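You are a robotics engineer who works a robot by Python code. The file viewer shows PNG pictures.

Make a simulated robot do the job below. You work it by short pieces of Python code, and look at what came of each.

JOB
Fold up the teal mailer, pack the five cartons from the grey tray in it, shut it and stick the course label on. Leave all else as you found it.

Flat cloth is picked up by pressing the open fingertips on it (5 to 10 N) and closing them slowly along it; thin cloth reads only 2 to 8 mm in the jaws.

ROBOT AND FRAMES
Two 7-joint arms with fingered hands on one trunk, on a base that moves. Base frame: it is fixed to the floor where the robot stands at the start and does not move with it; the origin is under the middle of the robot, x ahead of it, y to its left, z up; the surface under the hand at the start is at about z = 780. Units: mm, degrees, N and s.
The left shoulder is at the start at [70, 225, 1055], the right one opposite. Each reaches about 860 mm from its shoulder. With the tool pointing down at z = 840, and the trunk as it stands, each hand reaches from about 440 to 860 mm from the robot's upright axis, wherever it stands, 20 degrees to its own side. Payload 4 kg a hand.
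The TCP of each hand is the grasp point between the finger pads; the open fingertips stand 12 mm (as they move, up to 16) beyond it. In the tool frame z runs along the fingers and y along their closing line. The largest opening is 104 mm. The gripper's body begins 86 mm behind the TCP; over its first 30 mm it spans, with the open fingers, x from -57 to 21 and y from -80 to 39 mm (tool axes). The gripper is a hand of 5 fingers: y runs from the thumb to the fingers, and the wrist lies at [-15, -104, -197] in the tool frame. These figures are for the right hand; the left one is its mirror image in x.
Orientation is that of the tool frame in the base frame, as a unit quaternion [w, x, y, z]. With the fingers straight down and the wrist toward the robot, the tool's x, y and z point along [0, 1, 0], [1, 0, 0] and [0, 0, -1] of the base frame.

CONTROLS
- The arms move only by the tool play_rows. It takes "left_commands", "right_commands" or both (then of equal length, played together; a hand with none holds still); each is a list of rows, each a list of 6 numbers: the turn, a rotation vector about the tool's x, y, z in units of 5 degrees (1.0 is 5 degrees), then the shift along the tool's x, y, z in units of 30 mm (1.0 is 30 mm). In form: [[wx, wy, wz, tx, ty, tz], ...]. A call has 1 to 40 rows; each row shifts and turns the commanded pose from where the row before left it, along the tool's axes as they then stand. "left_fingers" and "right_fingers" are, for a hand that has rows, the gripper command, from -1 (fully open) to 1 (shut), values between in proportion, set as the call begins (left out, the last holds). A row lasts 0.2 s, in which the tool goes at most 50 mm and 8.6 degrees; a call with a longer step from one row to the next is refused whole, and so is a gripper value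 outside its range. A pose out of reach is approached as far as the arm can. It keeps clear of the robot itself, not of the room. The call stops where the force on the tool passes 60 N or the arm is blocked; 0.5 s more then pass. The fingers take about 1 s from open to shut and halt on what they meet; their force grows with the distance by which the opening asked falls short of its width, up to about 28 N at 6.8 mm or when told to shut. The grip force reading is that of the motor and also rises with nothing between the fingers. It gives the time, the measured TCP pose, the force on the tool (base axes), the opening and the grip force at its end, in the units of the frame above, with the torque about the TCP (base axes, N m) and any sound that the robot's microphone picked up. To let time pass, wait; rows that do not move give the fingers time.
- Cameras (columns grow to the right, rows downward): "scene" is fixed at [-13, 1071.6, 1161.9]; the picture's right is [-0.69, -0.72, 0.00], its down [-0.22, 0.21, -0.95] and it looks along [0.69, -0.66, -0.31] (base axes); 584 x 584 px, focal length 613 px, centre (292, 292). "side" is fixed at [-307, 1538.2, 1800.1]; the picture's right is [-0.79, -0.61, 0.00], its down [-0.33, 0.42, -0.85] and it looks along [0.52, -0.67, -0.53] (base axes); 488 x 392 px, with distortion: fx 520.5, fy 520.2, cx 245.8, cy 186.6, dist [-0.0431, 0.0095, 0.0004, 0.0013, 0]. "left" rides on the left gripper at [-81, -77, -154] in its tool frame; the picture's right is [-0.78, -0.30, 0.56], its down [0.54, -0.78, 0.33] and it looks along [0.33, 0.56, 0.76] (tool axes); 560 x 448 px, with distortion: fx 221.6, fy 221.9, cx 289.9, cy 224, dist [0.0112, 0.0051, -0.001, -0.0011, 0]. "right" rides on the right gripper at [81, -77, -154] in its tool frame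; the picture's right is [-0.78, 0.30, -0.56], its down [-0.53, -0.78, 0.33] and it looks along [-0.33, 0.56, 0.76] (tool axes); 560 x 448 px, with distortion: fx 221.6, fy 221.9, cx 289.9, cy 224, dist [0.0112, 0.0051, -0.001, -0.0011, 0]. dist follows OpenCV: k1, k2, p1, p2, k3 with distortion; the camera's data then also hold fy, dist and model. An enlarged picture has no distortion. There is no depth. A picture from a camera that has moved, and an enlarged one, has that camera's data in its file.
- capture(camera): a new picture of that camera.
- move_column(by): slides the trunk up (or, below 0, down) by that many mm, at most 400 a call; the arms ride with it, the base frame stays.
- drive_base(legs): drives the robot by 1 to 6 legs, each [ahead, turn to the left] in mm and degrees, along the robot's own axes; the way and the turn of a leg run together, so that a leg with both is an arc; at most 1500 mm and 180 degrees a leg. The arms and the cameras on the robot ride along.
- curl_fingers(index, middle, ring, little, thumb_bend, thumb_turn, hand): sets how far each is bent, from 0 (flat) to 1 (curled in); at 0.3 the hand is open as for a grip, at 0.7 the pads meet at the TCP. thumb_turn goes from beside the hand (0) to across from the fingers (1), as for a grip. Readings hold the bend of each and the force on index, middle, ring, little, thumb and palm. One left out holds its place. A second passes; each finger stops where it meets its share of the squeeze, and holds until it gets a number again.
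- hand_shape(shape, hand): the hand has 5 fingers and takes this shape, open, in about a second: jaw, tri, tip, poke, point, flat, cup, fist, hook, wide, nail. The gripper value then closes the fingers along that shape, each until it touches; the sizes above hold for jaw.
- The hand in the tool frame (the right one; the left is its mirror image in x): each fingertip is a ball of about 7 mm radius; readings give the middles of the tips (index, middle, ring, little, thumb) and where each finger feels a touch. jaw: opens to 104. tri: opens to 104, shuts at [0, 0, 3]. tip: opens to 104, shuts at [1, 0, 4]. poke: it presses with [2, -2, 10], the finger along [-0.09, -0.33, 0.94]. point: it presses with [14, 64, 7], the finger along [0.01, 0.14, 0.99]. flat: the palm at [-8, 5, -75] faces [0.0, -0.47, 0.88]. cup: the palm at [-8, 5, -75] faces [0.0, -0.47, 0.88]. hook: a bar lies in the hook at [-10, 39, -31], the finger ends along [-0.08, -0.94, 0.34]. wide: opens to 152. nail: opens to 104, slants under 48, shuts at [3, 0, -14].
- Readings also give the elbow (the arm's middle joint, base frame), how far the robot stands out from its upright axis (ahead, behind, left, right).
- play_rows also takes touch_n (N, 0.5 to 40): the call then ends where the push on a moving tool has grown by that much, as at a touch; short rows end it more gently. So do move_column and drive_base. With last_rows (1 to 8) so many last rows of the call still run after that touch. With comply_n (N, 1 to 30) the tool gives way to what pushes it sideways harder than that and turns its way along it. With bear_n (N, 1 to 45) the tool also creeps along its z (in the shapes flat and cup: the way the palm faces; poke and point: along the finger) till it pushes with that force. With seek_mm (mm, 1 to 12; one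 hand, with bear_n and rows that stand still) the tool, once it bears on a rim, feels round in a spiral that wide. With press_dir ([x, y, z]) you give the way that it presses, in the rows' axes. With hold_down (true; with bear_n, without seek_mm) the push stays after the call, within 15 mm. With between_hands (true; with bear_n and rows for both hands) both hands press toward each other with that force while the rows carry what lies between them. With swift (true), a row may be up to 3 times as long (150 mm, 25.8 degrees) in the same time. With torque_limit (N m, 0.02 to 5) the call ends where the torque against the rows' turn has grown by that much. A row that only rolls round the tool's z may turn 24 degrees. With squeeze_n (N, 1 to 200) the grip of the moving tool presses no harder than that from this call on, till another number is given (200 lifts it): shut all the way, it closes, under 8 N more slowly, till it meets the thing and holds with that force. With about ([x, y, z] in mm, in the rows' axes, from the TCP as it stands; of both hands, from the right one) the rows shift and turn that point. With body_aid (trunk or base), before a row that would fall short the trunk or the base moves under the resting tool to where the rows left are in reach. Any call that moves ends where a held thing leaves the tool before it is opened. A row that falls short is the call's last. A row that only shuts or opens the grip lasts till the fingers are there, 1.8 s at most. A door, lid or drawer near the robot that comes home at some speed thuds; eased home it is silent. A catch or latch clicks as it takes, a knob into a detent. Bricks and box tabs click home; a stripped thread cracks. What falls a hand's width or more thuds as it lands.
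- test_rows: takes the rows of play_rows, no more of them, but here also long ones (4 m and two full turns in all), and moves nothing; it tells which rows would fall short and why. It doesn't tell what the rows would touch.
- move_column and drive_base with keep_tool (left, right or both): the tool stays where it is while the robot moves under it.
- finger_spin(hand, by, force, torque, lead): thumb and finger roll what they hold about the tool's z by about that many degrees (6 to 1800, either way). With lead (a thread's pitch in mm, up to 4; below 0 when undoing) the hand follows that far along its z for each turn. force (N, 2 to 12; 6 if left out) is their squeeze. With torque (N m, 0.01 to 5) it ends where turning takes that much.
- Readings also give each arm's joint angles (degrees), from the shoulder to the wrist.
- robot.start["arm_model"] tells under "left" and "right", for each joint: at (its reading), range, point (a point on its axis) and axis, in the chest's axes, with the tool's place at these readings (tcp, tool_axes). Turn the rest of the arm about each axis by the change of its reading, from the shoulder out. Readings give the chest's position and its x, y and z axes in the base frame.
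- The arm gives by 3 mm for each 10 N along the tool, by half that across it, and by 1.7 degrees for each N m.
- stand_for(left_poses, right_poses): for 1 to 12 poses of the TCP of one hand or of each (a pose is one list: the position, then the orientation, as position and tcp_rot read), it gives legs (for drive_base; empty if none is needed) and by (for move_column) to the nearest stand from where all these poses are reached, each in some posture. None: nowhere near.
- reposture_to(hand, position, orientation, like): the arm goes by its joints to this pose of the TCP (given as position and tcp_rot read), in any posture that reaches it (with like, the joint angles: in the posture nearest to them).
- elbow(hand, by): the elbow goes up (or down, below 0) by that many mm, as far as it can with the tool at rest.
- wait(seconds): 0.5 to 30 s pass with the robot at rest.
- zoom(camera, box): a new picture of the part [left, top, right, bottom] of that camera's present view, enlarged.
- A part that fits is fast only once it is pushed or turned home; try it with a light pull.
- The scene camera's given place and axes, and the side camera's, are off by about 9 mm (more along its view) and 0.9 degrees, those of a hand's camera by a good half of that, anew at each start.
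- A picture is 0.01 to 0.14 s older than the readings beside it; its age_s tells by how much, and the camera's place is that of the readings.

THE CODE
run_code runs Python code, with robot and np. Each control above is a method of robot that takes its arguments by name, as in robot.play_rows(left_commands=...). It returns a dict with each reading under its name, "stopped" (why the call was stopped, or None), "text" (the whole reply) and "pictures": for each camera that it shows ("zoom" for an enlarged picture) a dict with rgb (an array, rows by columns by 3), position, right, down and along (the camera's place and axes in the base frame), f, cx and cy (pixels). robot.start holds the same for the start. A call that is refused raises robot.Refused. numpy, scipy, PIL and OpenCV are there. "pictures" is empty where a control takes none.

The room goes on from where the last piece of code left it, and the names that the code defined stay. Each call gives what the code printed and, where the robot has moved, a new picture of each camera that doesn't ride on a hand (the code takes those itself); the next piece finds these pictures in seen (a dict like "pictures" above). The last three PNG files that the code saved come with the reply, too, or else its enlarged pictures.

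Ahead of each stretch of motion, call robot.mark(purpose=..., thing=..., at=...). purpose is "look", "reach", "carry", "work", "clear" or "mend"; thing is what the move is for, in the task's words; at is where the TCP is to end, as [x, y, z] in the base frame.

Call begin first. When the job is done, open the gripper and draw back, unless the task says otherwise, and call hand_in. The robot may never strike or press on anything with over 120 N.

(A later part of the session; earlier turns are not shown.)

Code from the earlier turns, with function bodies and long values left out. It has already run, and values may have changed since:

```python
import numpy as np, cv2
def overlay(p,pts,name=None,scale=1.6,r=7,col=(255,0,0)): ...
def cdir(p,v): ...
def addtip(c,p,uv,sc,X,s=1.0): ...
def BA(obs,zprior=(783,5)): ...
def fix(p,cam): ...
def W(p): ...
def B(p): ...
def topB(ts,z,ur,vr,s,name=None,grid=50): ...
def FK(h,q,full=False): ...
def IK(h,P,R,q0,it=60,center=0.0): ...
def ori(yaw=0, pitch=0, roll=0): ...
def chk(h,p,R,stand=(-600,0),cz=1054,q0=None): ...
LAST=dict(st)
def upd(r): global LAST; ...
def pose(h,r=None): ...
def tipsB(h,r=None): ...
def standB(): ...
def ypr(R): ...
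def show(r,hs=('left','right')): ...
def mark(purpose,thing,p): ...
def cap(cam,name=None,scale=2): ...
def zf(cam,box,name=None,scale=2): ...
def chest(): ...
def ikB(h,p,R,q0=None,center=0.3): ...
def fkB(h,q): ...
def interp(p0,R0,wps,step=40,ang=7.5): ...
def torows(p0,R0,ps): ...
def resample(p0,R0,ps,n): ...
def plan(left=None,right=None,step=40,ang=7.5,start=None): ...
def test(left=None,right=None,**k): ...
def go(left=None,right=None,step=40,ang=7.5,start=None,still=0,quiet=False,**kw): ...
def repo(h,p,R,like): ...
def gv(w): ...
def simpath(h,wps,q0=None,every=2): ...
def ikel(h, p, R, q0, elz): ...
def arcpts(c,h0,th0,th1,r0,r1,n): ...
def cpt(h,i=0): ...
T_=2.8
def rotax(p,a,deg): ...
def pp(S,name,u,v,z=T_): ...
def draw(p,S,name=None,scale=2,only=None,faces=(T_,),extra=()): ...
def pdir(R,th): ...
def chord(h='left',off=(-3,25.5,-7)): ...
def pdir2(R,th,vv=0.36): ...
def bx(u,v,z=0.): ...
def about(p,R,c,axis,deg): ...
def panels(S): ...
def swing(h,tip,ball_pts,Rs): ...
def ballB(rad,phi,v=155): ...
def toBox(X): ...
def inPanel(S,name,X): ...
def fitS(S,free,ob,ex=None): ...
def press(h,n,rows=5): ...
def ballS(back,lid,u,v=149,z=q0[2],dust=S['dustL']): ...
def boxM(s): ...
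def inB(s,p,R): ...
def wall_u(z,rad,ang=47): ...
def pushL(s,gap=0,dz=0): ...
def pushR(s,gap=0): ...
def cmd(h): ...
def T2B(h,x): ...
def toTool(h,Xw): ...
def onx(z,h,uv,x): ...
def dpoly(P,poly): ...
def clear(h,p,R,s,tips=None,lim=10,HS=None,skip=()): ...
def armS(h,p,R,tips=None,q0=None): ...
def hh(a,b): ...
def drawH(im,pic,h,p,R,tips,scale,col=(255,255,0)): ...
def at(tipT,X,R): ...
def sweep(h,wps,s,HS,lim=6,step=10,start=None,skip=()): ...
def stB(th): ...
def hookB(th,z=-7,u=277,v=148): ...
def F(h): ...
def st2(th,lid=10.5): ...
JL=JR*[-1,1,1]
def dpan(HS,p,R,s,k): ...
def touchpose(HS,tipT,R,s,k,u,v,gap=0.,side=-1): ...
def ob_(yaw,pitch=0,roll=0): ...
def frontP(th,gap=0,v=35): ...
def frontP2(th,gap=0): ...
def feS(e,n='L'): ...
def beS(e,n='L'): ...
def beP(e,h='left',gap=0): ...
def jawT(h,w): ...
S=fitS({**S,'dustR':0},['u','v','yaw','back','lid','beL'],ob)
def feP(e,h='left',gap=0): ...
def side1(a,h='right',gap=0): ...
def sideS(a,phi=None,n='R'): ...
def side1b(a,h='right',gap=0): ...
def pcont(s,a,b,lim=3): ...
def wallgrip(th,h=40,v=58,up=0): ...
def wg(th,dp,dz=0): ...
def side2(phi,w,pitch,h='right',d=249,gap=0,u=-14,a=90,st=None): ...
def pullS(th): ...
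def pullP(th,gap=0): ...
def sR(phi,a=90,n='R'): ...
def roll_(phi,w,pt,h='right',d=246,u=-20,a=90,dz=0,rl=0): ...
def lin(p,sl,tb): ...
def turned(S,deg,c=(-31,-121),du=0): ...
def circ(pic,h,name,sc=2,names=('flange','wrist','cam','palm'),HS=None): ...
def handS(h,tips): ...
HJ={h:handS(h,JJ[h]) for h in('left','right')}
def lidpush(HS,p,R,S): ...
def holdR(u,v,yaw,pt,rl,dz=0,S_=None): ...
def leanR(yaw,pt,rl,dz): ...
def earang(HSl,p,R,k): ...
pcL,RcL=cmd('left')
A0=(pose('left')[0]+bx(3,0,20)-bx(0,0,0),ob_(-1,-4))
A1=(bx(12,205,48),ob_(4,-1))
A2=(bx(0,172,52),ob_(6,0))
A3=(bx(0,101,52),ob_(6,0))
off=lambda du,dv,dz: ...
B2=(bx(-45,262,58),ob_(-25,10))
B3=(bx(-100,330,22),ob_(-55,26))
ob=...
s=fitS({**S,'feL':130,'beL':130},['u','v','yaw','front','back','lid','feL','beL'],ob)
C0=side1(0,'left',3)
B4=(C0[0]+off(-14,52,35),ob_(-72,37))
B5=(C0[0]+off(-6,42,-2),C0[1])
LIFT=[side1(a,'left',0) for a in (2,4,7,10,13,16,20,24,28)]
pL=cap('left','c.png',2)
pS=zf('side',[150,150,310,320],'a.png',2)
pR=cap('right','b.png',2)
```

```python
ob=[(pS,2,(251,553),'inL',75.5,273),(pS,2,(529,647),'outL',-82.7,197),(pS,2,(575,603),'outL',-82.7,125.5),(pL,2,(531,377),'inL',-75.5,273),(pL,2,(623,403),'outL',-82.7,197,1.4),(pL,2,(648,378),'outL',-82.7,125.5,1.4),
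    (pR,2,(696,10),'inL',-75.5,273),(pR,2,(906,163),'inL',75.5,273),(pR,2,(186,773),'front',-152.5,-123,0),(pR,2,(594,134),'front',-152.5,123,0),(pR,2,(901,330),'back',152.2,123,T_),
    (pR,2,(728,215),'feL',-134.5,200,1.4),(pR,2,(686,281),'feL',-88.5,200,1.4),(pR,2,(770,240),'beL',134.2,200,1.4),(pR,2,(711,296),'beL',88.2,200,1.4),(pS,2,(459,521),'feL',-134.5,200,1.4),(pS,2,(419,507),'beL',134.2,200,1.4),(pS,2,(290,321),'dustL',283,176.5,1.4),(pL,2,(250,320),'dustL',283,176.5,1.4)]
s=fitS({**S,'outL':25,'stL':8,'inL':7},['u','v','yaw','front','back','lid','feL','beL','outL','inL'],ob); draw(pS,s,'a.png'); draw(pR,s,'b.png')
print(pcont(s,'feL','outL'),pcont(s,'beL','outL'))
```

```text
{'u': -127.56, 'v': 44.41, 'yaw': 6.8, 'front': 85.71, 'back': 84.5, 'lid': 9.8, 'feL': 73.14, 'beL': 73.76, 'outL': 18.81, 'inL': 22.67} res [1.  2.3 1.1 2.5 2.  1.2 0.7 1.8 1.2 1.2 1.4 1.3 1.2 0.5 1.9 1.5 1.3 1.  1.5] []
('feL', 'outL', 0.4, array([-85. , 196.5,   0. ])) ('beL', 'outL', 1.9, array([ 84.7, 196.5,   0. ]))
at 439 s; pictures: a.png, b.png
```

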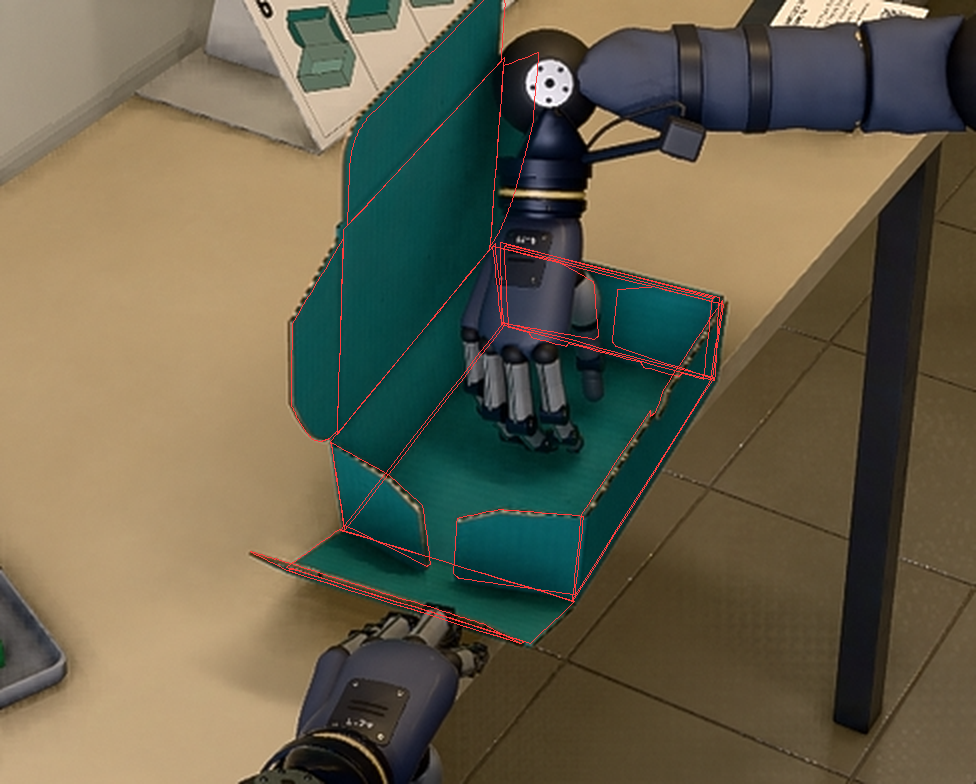

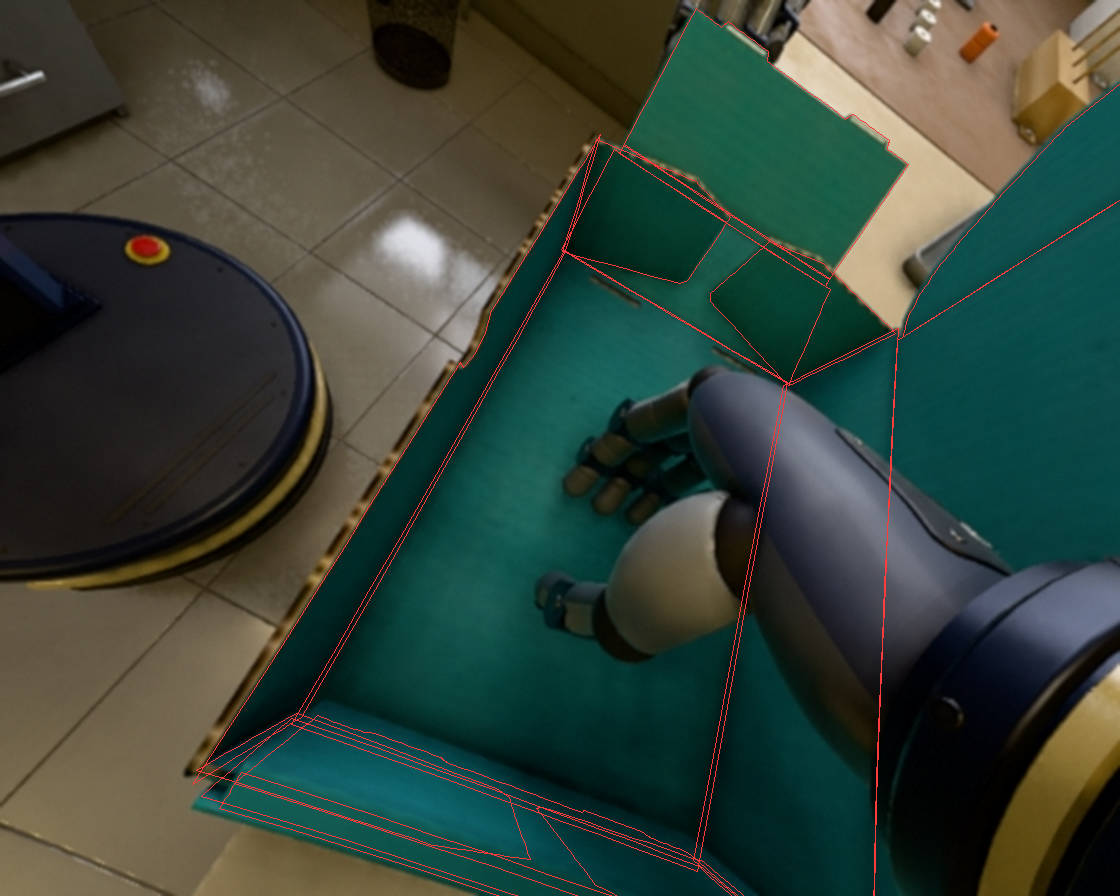

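```python
S.update(s)
def sL(a,rel,e=None):
    e=np.interp(a,[19,30,45,90],[73,80,85,90]) if e is None else e
    return {**S,'outL':a,'stL':rel/2,'inL':rel/2,'feL':e,'beL':e}
def lowP(a,rel,pt,d,u,yaw=-80,gap=0):
    s_=sL(a,rel); R=ob_(yaw,pt); bul=np.array([11,66,-16.])
    p,R=touchpose(HJ['left'],bul,R,s_,'inL',u,d,gap); return p,R
print('now',toBox(pose('left')[0]).round(),dpan(HJ['left'],*pose('left'),sL(18.8,31),'inL'))
for a,rel,pt,d,u in [(19,28,36,240,-62),(19,28,42,224,-62),(19,28,46,222,-62),(19,28,46,218,-62),(26,26,42,222,-60),(34,25,38,224,-56),(45,24,32,228,-48),(60,24,24,236,-36),(75,24,18,246,-26),(88,24,16,252,-20)]:
    p,R=lowP(a,rel,pt,d,u); print(a,rel,pt,d,toBox(p).round(),dpan(HJ['left'],p,R,sL(a,rel),'inL')[1:],clear('left',p,R,sL(a,rel),HS=HJ['left'],lim=7))
```

```text
now [-74. 300.  33.] (np.float64(0.709790302099945), 'm2', array([-58.6, 279.9,  -7.6]))
19 28 36 240 [-80. 272.  -4.] ('m1', array([-67.4, 261.7,  -8.5])) {'m1>inL': 0.0, 'm2>inL': 0.0, 'm3>inL': 3.1}
19 28 42 224 [-79. 254. -18.] ('m1', array([-67.6, 245.5,  -8.5])) {'m1>inL': 0.0, 'm2>inL': 0.0, 'm3>inL': 0.3, 'iT>inL': 4.5, 'iT>stL': 4.6, 'i3>inL': 4.9, 'r2>inL': 4.9, 'r3>inL': 4.9, 'i2>inL': 5.4, 'm3>stL': 6.6, 'mT>inL': 6.7, 'i3>stL': 6.8, 'mT>stL': 6.8}
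19 28 46 222 [-79. 249. -22.] ('m2', array([-62.5, 216.9,  -7.5])) {'m2>inL': 0.0, 'm3>inL': 0.0, 'm1>inL': 1.6, 'iT>stL': 3.5, 'iT>inL': 3.5, 'i3>inL': 4.1, 'm3>stL': 4.7, 'r2>inL': 4.9, 'r3>inL': 4.9, 'i3>stL': 5.0, 'i2>inL': 5.2, 'mT>stL': 5.4, 'mT>inL': 5.4, 'iT>outL': 5.6, 'rT>inL': 6.7}
19 28 46 218 [-79. 246. -25.] ('m2', array([-62.5, 212.9,  -7.5])) {'m2>inL': 0.0, 'm3>inL': 0.0, 'm1>inL': 1.6, 'm3>stL': 3.4, 'i3>stL': 4.1, 'i3>inL': 4.1, 'iT>stL': 4.4, 'iT>outL': 4.9, 'r2>inL': 4.9, 'r3>inL': 4.9, 'iT>inL': 5.0, 'i2>inL': 5.1, 'm2>stL': 5.2, 'mT>stL': 6.2, 'mT>inL': 6.4, 'rT>inL': 6.7, 'rT>stL': 6.8}
26 26 42 222 [-77. 248.  -9.] ('m2', array([-60.5, 216.9,  -7.5])) {'m2>inL': 0.0, 'm3>inL': 0.0, 'm1>inL': 2.0, 'iT>stL': 3.0, 'iT>inL': 3.1, 'i3>inL': 3.8, 'm3>stL': 4.5, 'i3>stL': 4.7, 'i2>inL': 4.7, 'iT>outL': 5.1, 'mT>stL': 5.2, 'mT>inL': 5.2, 'r2>inL': 5.2, 'r3>inL': 5.2, 'rT>inL': 6.7}
34 25 38 224 [-74. 246.   6.] ('m2', array([-56.6, 218.8,  -7.5])) {'m2>inL': 0.0, 'm3>inL': 0.0, 'iT>stL': 1.9, 'iT>inL': 1.9, 'i3>inL': 3.1, 'm1>inL': 3.4, 'mT>stL': 4.3, 'mT>inL': 4.3, 'i2>inL': 4.5, 'iT>outL': 5.0, 'i3>stL': 5.0, 'm3>stL': 5.0, 'r2>inL': 5.6, 'r3>inL': 5.6, 'rT>inL': 6.3}
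45 24 32 228 [-67. 241.  29.] ('m2', array([-48.7, 222.8,  -7.5])) {'m2>inL': 0.0, 'm3>inL': 0.0, 'iT>inL': 0.6, 'iT>stL': 1.7, 'i3>inL': 2.3, 'mT>inL': 3.2, 'mT>stL': 4.1, 'i2>inL': 4.4, 'm1>inL': 5.2, 'rT>inL': 5.7, 'r2>inL': 6.1, 'r3>inL': 6.1, 'iT>outL': 6.7}
60 24 24 236 [-56. 228.  59.] ('iT', array([-52.5, 215.5,  -7. ])) {'iT>inL': 0.0, 'm2>inL': 1.5, 'm3>inL': 1.5, 'i3>inL': 2.5, 'mT>inL': 2.7, 'i2>inL': 5.7, 'rT>inL': 5.9}
75 24 18 246 [-47. 206.  85.] ('iT', array([-42.9, 226.4,  -7. ])) {'iT>inL': 0.0, 'mT>inL': 2.5, 'm3>inL': 3.2, 'i3>inL': 3.4, 'm2>inL': 3.8, 'rT>inL': 6.3}
88 24 16 252 [-41. 181.  97.] ('iT', array([-37. , 233.8,  -7. ])) {'iT>inL': 0.0, 'mT>inL': 2.2, 'm3>inL': 4.1, 'i3>inL': 4.4, 'm2>inL': 6.5, 'rT>inL': 6.6}
at 439 s; pictures: none, as the robot has not moved
```

```python
wps=[lowP(19,29,34,254,-62,-83),lowP(19,28,38,238,-62,-84),lowP(19,28,44,223,-62,-85),lowP(23,27,43,222,-61,-85),lowP(27,26,42,222,-60,-86),lowP(31,26,40,223,-58,-86),lowP(36,25,37,224,-55,-87),lowP(42,24,34,227,-50,-88)]
sweep('left',wps,{k:S[k] for k in('u','v','yaw')}|{'outL':90,'front':85,'back':85},HJ['left'],lim=9,step=5)
test(left=wps,step=14)
go(left=wps,step=14); show(LAST|{'text':''},['right'])
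pL=cap('left','c.png',2); pS=zf('side',[150,150,310,320],'a.png',2); pR=cap('right','b.png',2)
```

```text
left sweep {'iT>feL': (-0.3, '19/28'), 'i3>feL': (2.3, '21/28'), 'i2>feL': (6.3, '24/28')}
rows 13 every row is in reach
left fingertips at the last pose, as now bent (base frame): [[351.0, 716.0, 832.0], [368.0, 720.0, 831.0], [384.0, 725.0, 834.0], [395.0, 742.0, 850.0], [330.0, 812.0, 767.0]]
t 441.8 stopped: None | stand [-722.4    4.5    0.7] cz 1115.1
  left p [-221.   281.3   22.1] ypr [-81.4  34.2  -0.3] F [-1.8  6.  -0.1] w 103.5 ff [0.8, 4.9, 0.0, 0.0, 0.0, 0.0] q [ 30.  53. -33.  74. 131. -75. -90.] el [-540.  487.  164.]
  > left_touch: [[-9.0, 67.6, 6.1], [6.8, 63.2, 11.3], -, -, -]
  > right_touch: [-, [-14.7, 21.4, 11.8], [-31.4, 22.9, 8.0], -, -]
  > left joints allow a turn about the tool's z of: [100.0, -60.0]
t 441.8 stopped: None | stand [-722.4    4.5    0.7] cz 1115.1
  right p [-142.4   14.8   20. ] ypr [97.1 -8.4 12.4] F [ 2.7 -2.7 25.8] w 33.5 ff [0.0, 8.3, 17.8, 0.0, 0.1, 0.0] q [ 70.   3. -64.  42.  89. -86. -58.] el [-341. -215.  231.]
at 442 s; pictures: scene, side, c.png, a.png, b.png
```

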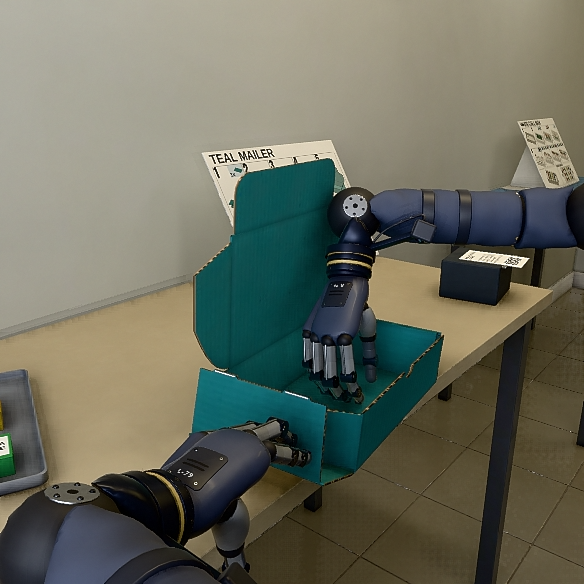

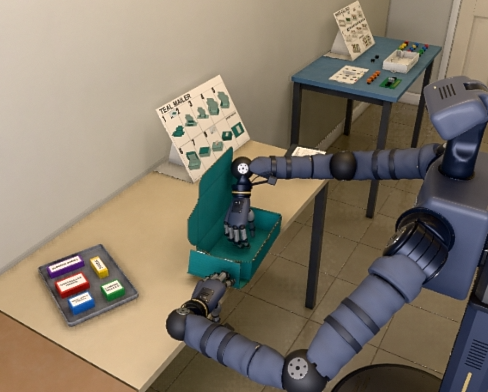

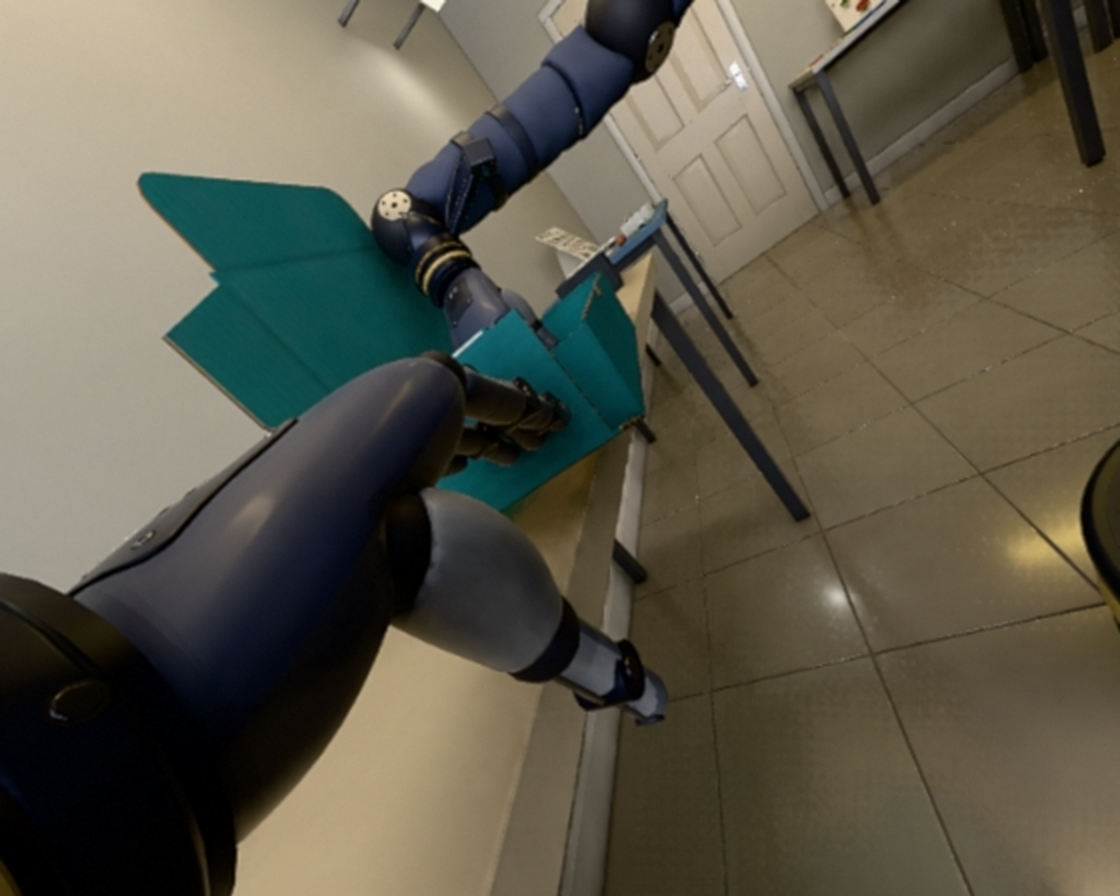

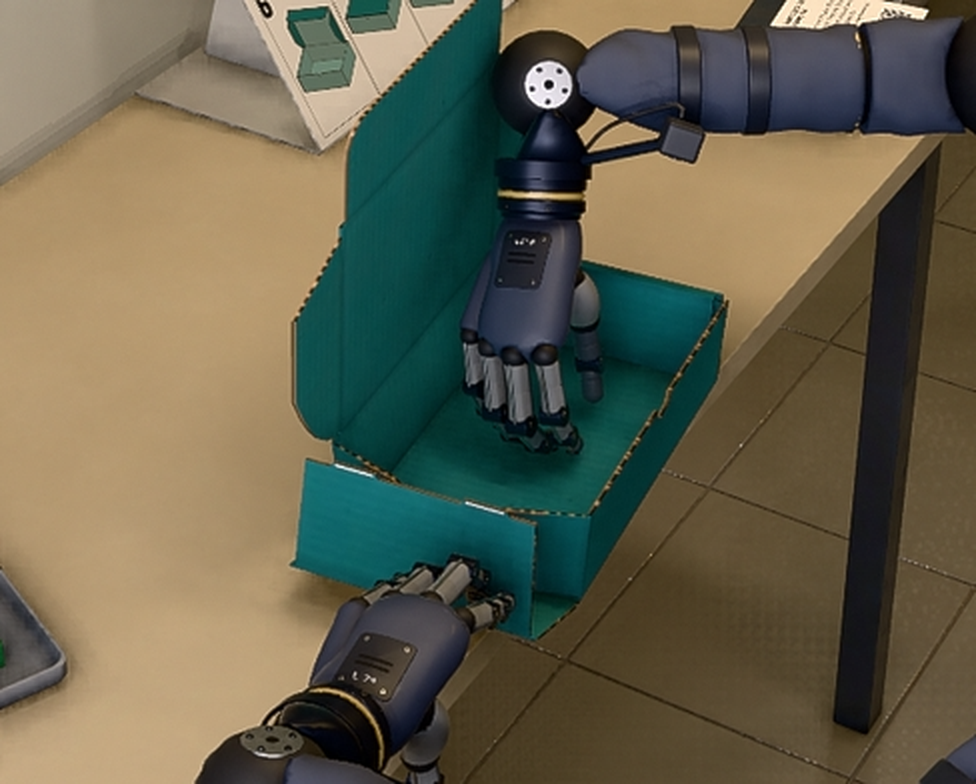

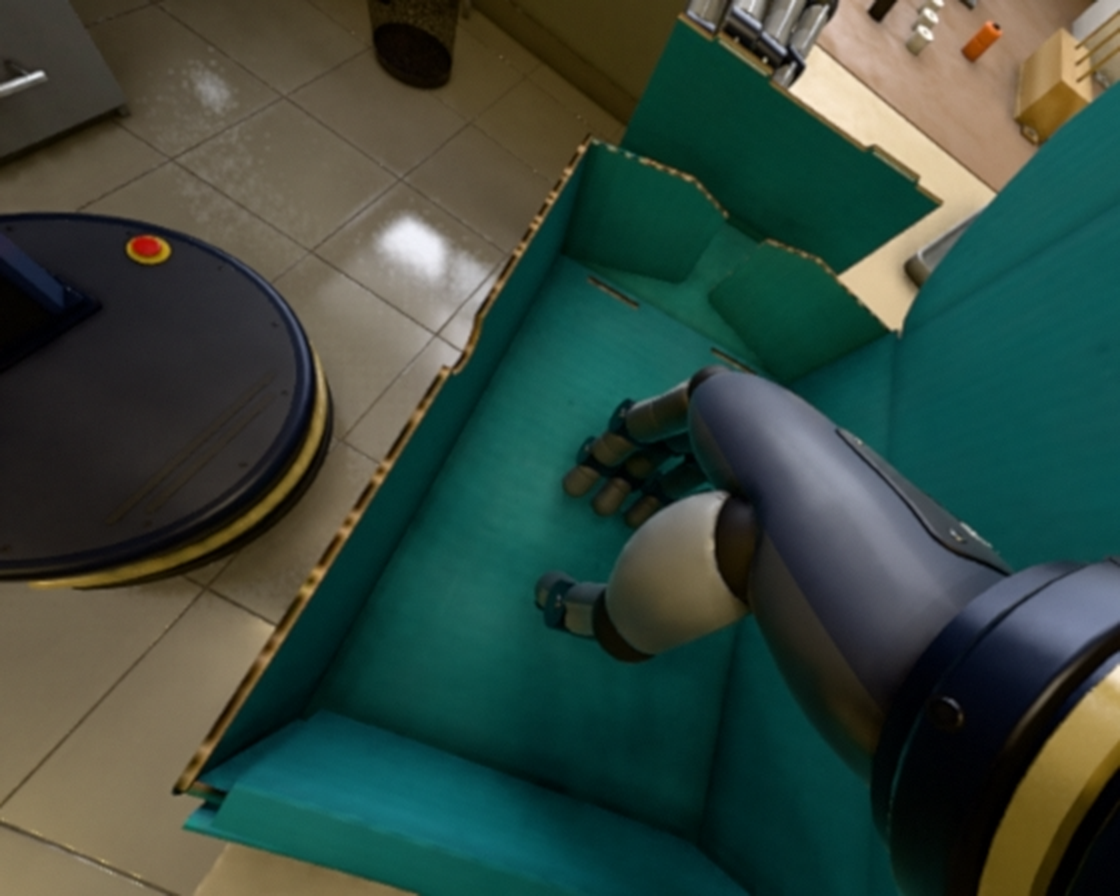

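```python
ob=[(pS,2,(305,459),'inL',75.5,273,0),(pS,2,(534,522),'inL',-75.5,273,0),(pS,2,(536,640),'outL',-82.7,197,0),(pS,2,(290,566),'outL',82.7,197,0),(pS,2,(577,605),'outL',-82.7,125.5),(pL,2,(515,309),'inL',-75.5,273,0),(pL,2,(622,432),'outL',-82.7,197,0),(pL,2,(644,417),'outL',-82.7,125.5,1.4),
    (pR,2,(679,18),'inL',-75.5,273),(pR,2,(941,204),'inL',75.5,273),(pR,2,(175,791),'front',-152.5,-123,0),(pR,2,(589,136),'front',-152.5,123,0),(pR,2,(900,331),'back',152.2,123,T_),
    (pR,2,(725,216),'feL',-134.5,200,1.4),(pR,2,(683,282),'feL',-88.5,200,1.4),(pR,2,(767,241),'beL',134.2,200,1.4),(pR,2,(708,296),'beL',88.2,200,1.4),(pS,2,(293,321),'dustL',283,176.5,1.4),(pL,2,(164,338),'dustL',283,176.5,1.4)]
s=fitS({**S,'outL':22,'stL':35,'inL':35},['u','v','yaw','front','back','lid','feL','beL','outL','inL'],ob)
print(pcont(s,'feL','outL'),pcont(s,'beL','outL')); S.update(s)
print([inPanel(S,'inL',x).round(1) for x in tipsB('left')])
z1=zf('scene',[215,370,375,500],'a.png',2); z2=zf('right',[270,60,460,200],'b.png',2); z3=zf('left',[270,150,350,240],'c.png',2)
```

```text
{'u': -128.55, 'v': 43.7, 'yaw': 7.31, 'front': 86.02, 'back': 83.59, 'lid': 10.98, 'feL': 73.85, 'beL': 76.88, 'outL': 23.01, 'inL': 48.02} res [1.2 2.1 0.3 0.8 2.9 1.6 1.5 0.5 0.5 1.  0.6 1.9 1.5 1.3 1.  1.  0.8 1.7 1.7] []
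('feL', 'outL', -1.2, array([-85. , 196.5,   0. ])) ('beL', 'outL', 2.1, array([ 84.7, 123. ,   0. ]))
[array([-64.9, 221.2,  -5.9]), array([-49.6, 221.8,  -4.7]), array([-33.4, 222.8,  -8.4]), array([-17.7, 233.5, -24.9]), array([-62.4, 129.3, -82.2])]
at 442 s; pictures: a.png, b.png, c.png
```

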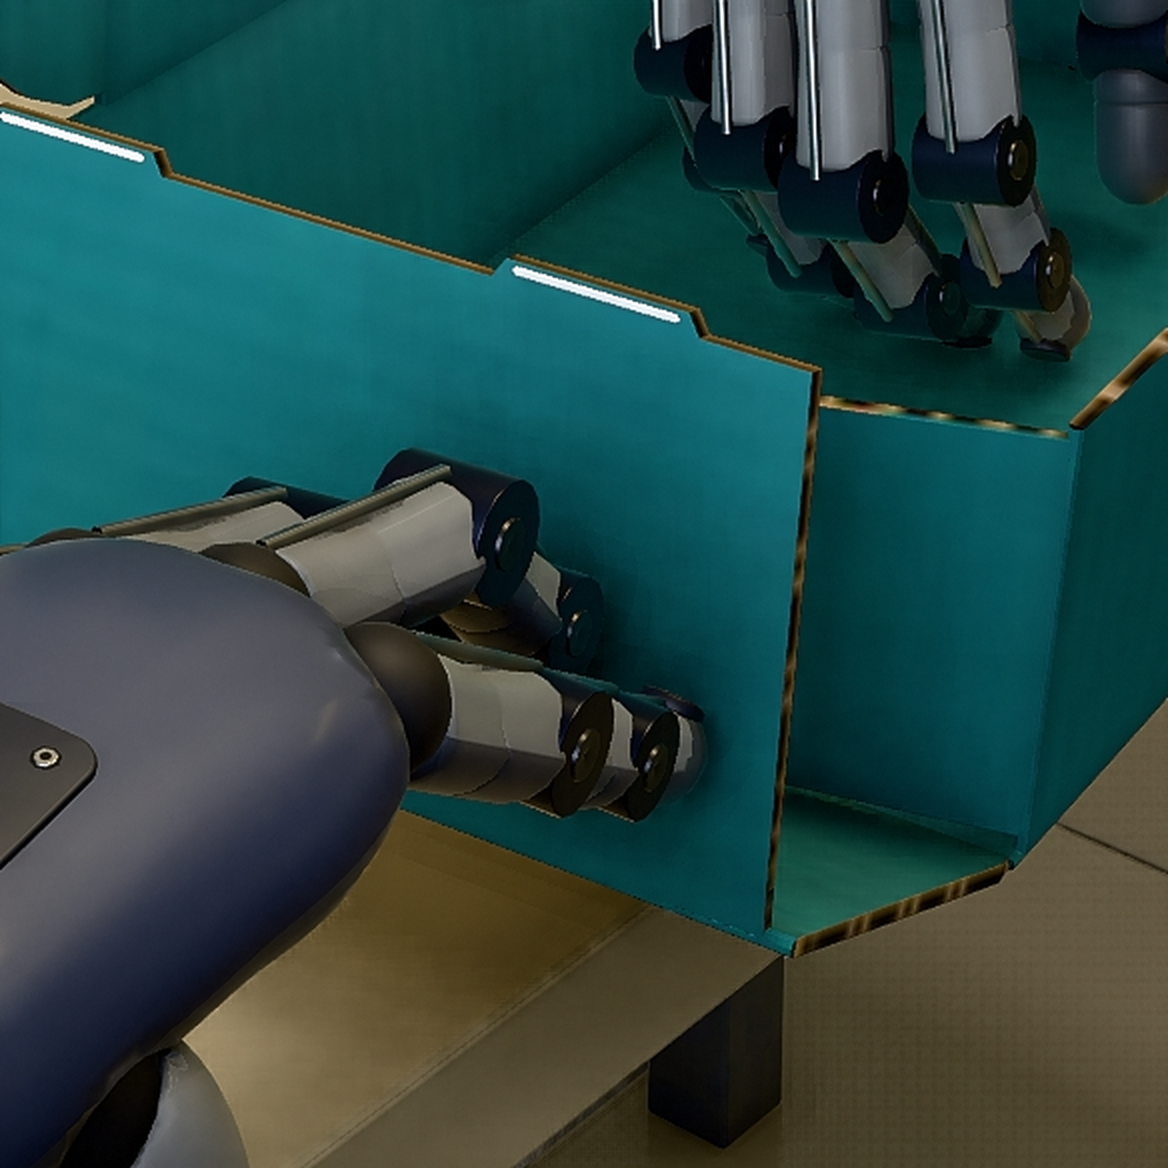

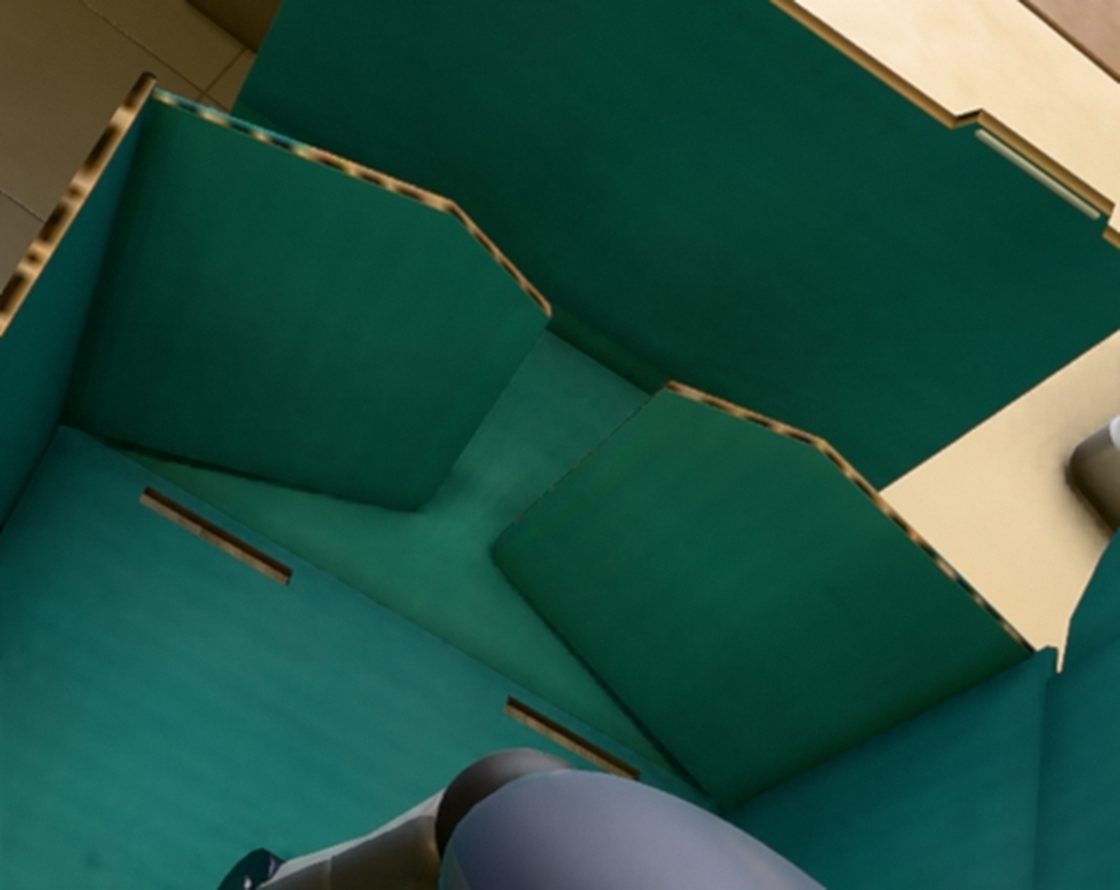

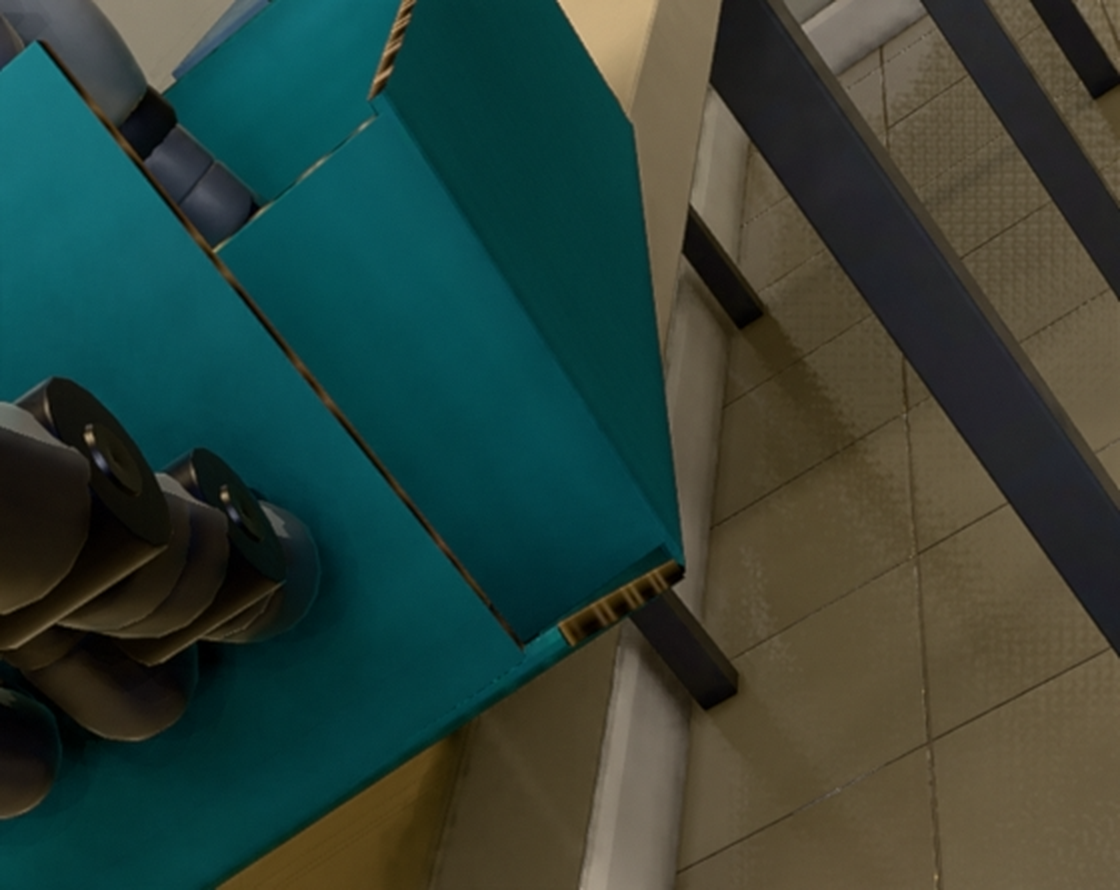

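```python
def corP(a,pt,u,yaw=-83,gap=0,rel=48):
    s_=sL(a,rel); R=ob_(yaw,pt); C=pp(s_,'outL',u,197.5,0); n=R@np.array([0,-0.95,-0.31]); X=C+n*25; tp=np.array([11,62,-5.])
    p=X-R@tp
    for _ in range(40):
        d=min(dpan(HJ['left'],p,R,s_,k)[0] for k in('outL','stL','inL'))-gap
        if d<.05: break
        p=p-n*d*.9
    return p,R
print('now',toBox(pose('left')[0]).round())
for a,pt,u in [(16,46,-56),(16,50,-56),(23,50,-55),(30,47,-53),(38,42,-50),(46,37,-46)]:
    p,R=corP(a,pt,u); print(a,pt,toBox(p).round(),'tip',toBox(p+R@JL[1]).round(),clear('left',p,R,sL(a,48),HS=HJ['left'],lim=6))
```

```text
now [-61. 247.  22.]
16 46 [-73. 242. -33.] tip [-57. 200.   7.] {'m2>inL': 0.0, 'm3>inL': 0.0, 'm2>stL': 0.1, 'm3>stL': 0.1, 'm3>outL': 3.3, 'rT>table': 3.3, 'm2>outL': 4.7, 'i3>stL': 4.9, 'i3>inL': 5.0, 'r3>inL': 5.1, 'r3>stL': 5.2, 'i3>outL': 5.3, 'i2>stL': 5.5, 'i2>inL': 5.5, 'r2>inL': 5.9}
16 50 [-72. 238. -36.] tip [-56. 199.   7.] {'m2>inL': 0.0, 'm3>inL': 0.0, 'm2>stL': 0.1, 'm3>stL': 0.1, 'm3>outL': 2.9, 'rT>table': 3.1, 'm2>outL': 4.3, 'i3>stL': 4.8, 'i3>outL': 4.9, 'r3>inL': 5.0, 'r3>stL': 5.1, 'i3>inL': 5.2, 'i2>stL': 5.6, 'i2>inL': 5.6, 'iT>outL': 5.8, 'rT>stL': 5.9}
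23 50 [-71. 234. -27.] tip [-55. 195.  15.] {'m2>stL': 0.0, 'm3>stL': 0.0, 'm2>inL': 0.0, 'm3>inL': 0.0, 'm3>outL': 2.1, 'm2>outL': 3.7, 'i3>stL': 4.0, 'i3>outL': 4.1, 'iT>outL': 4.9, 'r3>stL': 4.9, 'r3>inL': 5.0, 'rT>outL': 5.2, 'rT>stL': 5.2, 'i3>inL': 5.3, 'i2>stL': 5.5, 'iT>stL': 5.5, 'i2>inL': 5.6, 'r3>outL': 6.0}
30 47 [-70. 233. -17.] tip [-53. 192.  24.] {'m2>stL': 0.0, 'm3>stL': 0.0, 'm2>inL': 0.1, 'm3>inL': 0.1, 'm3>outL': 1.6, 'm2>outL': 3.4, 'i3>outL': 3.6, 'i3>stL': 3.6, 'iT>outL': 4.2, 'rT>outL': 4.8, 'r3>stL': 4.8, 'rT>stL': 4.9, 'r3>inL': 5.1, 'iT>stL': 5.2, 'i3>inL': 5.3, 'mT>outL': 5.5, 'i2>stL': 5.5, 'r3>outL': 5.6, 'i2>inL': 5.6}
38 42 [-67. 232.  -4.] tip [-50. 187.  32.] {'m2>stL': 0.0, 'm3>stL': 0.0, 'm2>inL': 0.1, 'm3>inL': 0.1, 'm3>outL': 1.3, 'i3>outL': 3.1, 'm2>outL': 3.1, 'i3>stL': 3.1, 'iT>outL': 3.5, 'rT>outL': 4.6, 'rT>stL': 4.7, 'iT>stL': 4.8, 'r3>stL': 4.8, 'mT>outL': 5.0, 'i3>inL': 5.1, 'r3>inL': 5.2, 'r3>outL': 5.3, 'i2>stL': 5.4, 'i2>inL': 5.5, 'mT>stL': 5.9}
46 37 [-64. 229.   8.] tip [-47. 181.  41.] {'m2>stL': 0.0, 'm3>stL': 0.0, 'm2>inL': 0.1, 'm3>inL': 0.1, 'm3>outL': 1.0, 'i3>outL': 2.7, 'i3>stL': 2.7, 'iT>outL': 2.8, 'm2>outL': 2.9, 'mT>outL': 4.4, 'rT>outL': 4.4, 'iT>stL': 4.4, 'rT>stL': 4.5, 'r3>stL': 4.6, 'r3>outL': 5.0, 'i3>inL': 5.0, 'i2>stL': 5.3, 'r3>inL': 5.3, 'i2>inL': 5.4, 'mT>stL': 5.7}
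at 442 s; pictures: none, as the robot has not moved
```

```python
def corP(a,pt,u,yaw=-80,gap=0,rel=48,ang=48):
    s_=sL(a,rel); R=ob_(yaw,pt); C=pp(s_,'outL',u,197.5,0); n=off(0,np.cos(np.radians(ang)),-np.sin(np.radians(ang))); tp=np.array([11,66,-17.])
    p=C+n*25-R@tp
    for _ in range(40):
        d=min(dpan(HJ['left'],p,R,s_,k)[0] for k in('outL','stL','inL'))-gap
        if d<.05: break
        p=p-n*d*.9
    return p,R
for a,pt,u in [(16,50,-62),(23,50,-61),(30,47,-59),(38,43,-56),(46,38,-52)]:
    p,R=corP(a,pt,u); print(a,pt,toBox(p).round(),'tip',toBox(p+R@JL[1]).round(),clear('left',p,R,sL(a,48),HS=HJ['left'],lim=5.5))
D0=corP(16,50,-62,gap=1)
D1=(pose('left')[0]+off(-4,9,-16),ob_(-86,39)); D2=(D0[0]+off(2,9,16),ob_(-82,46))
for P in (D1,D2): print(toBox(P[0]+P[1]@JL[1]).round(),clear('left',*P,sL(18,55),HS=HJ['left'],lim=6))
UP=[corP(a,pt,u) for a,pt,u in [(20,50,-62),(25,50,-61),(30,47,-59),(35,45,-57),(40,42,-55),(46,38,-52)]]
test(left=[D1,D2,D0]+UP,step=20)
```

```text
16 50 [-78. 226. -46.] tip [-60. 188.  -3.] {'rT>table': -2.6, 'm2>stL': 0.0, 'm2>outL': 0.2, 'm2>inL': 0.2, 'r3>table': 0.5, 'm3>outL': 1.6, 'm3>stL': 2.1, 'lT>table': 2.9, 'r2>stL': 4.3, 'r3>stL': 4.3, 'r2>outL': 4.6, 'r3>outL': 4.6, 'm1>inL': 5.2, 'r2>inL': 5.3, 'l3>table': 5.3}
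23 50 [-77. 223. -38.] tip [-59. 185.   5.] {'m2>stL': 0.0, 'm2>outL': 0.1, 'm2>inL': 1.0, 'm3>outL': 1.2, 'rT>table': 1.9, 'm3>stL': 2.0, 'r2>stL': 4.4, 'r3>stL': 4.4, 'r2>outL': 4.5, 'r3>outL': 4.5}
30 47 [-75. 223. -28.] tip [-57. 182.  12.] {'m2>stL': 0.0, 'm2>outL': 0.1, 'm3>outL': 1.1, 'm2>inL': 1.4, 'm3>stL': 2.2, 'r2>outL': 4.5, 'r3>outL': 4.5, 'r2>stL': 4.5, 'r3>stL': 4.5}
38 43 [-73. 221. -17.] tip [-54. 178.  20.] {'m2>outL': 0.0, 'm2>stL': 0.0, 'm3>outL': 0.8, 'm2>inL': 1.9, 'm3>stL': 2.5, 'r2>outL': 4.6, 'r3>outL': 4.6, 'r2>stL': 4.6, 'r3>stL': 4.6, 'i2>outL': 5.4, 'i3>outL': 5.4}
46 38 [-70. 220.  -6.] tip [-51. 173.  27.] {'m2>outL': 0.0, 'm2>stL': 0.1, 'm3>outL': 0.6, 'm2>inL': 2.3, 'm3>stL': 2.9, 'r2>outL': 4.8, 'r3>outL': 4.8, 'r2>stL': 4.9, 'r3>stL': 4.9, 'i2>outL': 5.1, 'i3>outL': 5.1}
[-51. 209.  40.] {'iT>inL': -2.0, 'm2>inL': -1.2, 'm3>inL': -1.2, 'mT>inL': -1.2, 'rT>inL': 0.5, 'i3>inL': 1.0, 'r3>inL': 2.1, 'r2>inL': 4.1, 'i2>inL': 4.9}
[-59. 194.   9.] {'m2>stL': -3.6, 'm3>stL': -3.6, 'm2>inL': -3.1, 'm3>inL': -3.1, 'm3>outL': -1.6, 'm2>outL': -0.6, 'i3>stL': 1.3, 'r3>stL': 1.4, 'i3>outL': 1.6, 'i2>stL': 1.6, 'r3>inL': 1.6, 'i2>inL': 1.9, 'i3>inL': 1.9, 'r2>inL': 2.0, 'r2>stL': 2.2, 'r3>outL': 2.6, 'i2>outL': 3.5, 'rT>outL': 3.7, 'rT>stL': 3.8, 'iT>outL': 4.3, 'mT>outL': 5.5}
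rows 11 every row is in reach
left fingertips at the last pose, as now bent (base frame): [[358.0, 690.0, 809.0], [373.0, 696.0, 808.0], [386.0, 705.0, 810.0], [395.0, 724.0, 824.0], [323.0, 778.0, 736.0]]
at 442 s; pictures: scene, side
```

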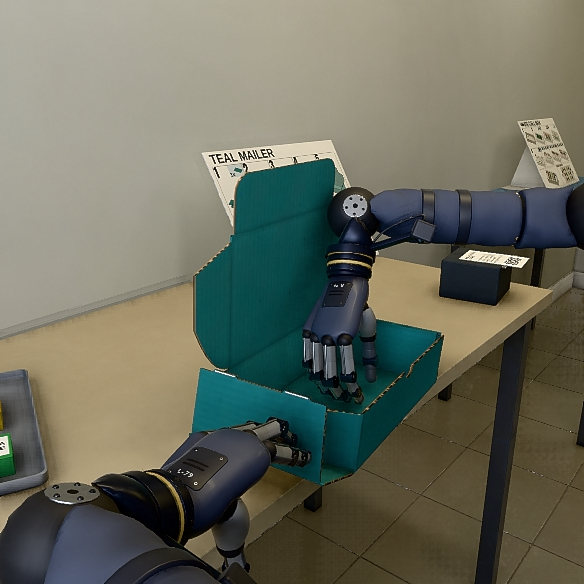

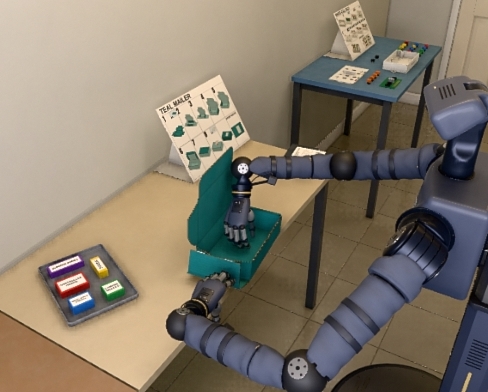

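```python
D0=corP(16.5,50,-68,gap=1)
D1=(pose('left')[0]+off(-6,11,-17),ob_(-85,40)); D2=(D0[0]+off(2,16,18),ob_(-82,46)); D3=(D0[0]+off(0,7,3),ob_(-80,50))
for P in (D1,D2,D3,D0): print(toBox(P[0]+P[1]@JL[1]).round(),clear('left',*P,sL(17,52),HS=HJ['left'],lim=3.5))
UP=[corP(a,pt,u) for a,pt,u in [(21,50,-67),(26,50,-66),(31,48,-65),(36,46,-64),(41,43,-63),(46,40,-62)]]
mark('mend','left side wall of the mailer',UP[-1][0])
go(left=[D1,D2,D3,D0],step=20)
go(left=UP,start={'left':D0},touch_n=13); show(LAST|{'text':''},['right'])
pL=cap('left','c.png',2); pS=zf('side',[150,150,310,320],'a.png',2); pR=cap('right','b.png',2)
```

```text
[-52. 212.  40.] {'iT>inL': -1.7, 'm2>inL': -1.4, 'm3>inL': -1.4, 'mT>inL': -0.6, 'i3>inL': 1.0, 'rT>inL': 1.1, 'r3>inL': 2.4}
[-65. 201.  12.] {'m2>inL': -0.1, 'm3>inL': -0.1, 'm3>stL': 0.0, 'm2>stL': 0.8, 'm3>outL': 2.8, 'iT>outL': 2.9, 'iT>stL': 3.4}
[-66. 195.  -0.] {}
[-66. 188.  -3.] {'m2>stL': 1.6, 'm2>outL': 1.7, 'm2>inL': 2.1, 'lT>table': 2.8, 'm3>outL': 3.1, 'rT>table': 3.4, 'm3>stL': 3.5}
t 443.6 stopped: None | stand [-722.4    4.5    0.7] cz 1116.3
  left p [-238.8  255.6  -46.7] ypr [-72.6  49.9  -0.1] F [-0.2  0.9 -1.4] w 96.5 ff [0.1, 1.5, 0.1, 0.0, 0.1, 0.0] q [  15.   45.  -26.   68.  142.  -72. -108.] el [-580.  458.  107.]
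  > left_touch: [-, [9.3, 72.8, -19.1], -, -, -]
  > right_touch: [-, [-15.1, 22.8, 10.9], [-30.7, 23.7, 8.3], -, -]
  > left joints allow a turn about the tool's z of: [90.0, -90.0]
t 445.6 stopped: stopped in row 5 (left hand): the force on the tool changed by as much as was asked; the commanded pose now lies on the row's line, as far along as the tool got | stand [-722.4    4.5    0.6] cz 1115.8
  left p [-237.2  254.2  -35.3] ypr [-72.1  46.8  -0.4] F [-1.7  5.1 -8.9] w 100.9 ff [0.0, 10.9, 0.0, 0.0, 0.1, 0.0] q [  14.   47.  -25.   74.  140.  -68. -104.] el [-583.  466.  119.]
  > left_touch: [-, [11.7, 72.1, -17.4], -, -, -]
  > right_touch: [-, [-14.2, 21.9, 10.9], [-30.4, 22.4, 8.6], -, -]
  > left joints allow a turn about the tool's z of: [100.0, -80.0]
  > stopped in row 5 (left hand): the force on the tool changed by as much as was asked; the commanded pose now lies on the row's line, as far along as the tool got
t 445.6 stopped: stopped in row 5 (left hand): the force on the tool changed by as much as was asked; the commanded pose now lies on the row's line, as far along as the tool got | stand [-722.4    4.5    0.6] cz 1115.8
  right p [-141.    13.2   21.7] ypr [96.9 -8.6 12.4] F [ 2.3 -5.4 26.5] w 33.5 ff [0.1, 12.9, 14.3, 0.0, 0.1, 0.1] q [ 70.   3. -64.  42.  89. -86. -58.] el [-336. -216.  232.]
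at 446 s; pictures: scene, side, c.png, a.png, b.png
```

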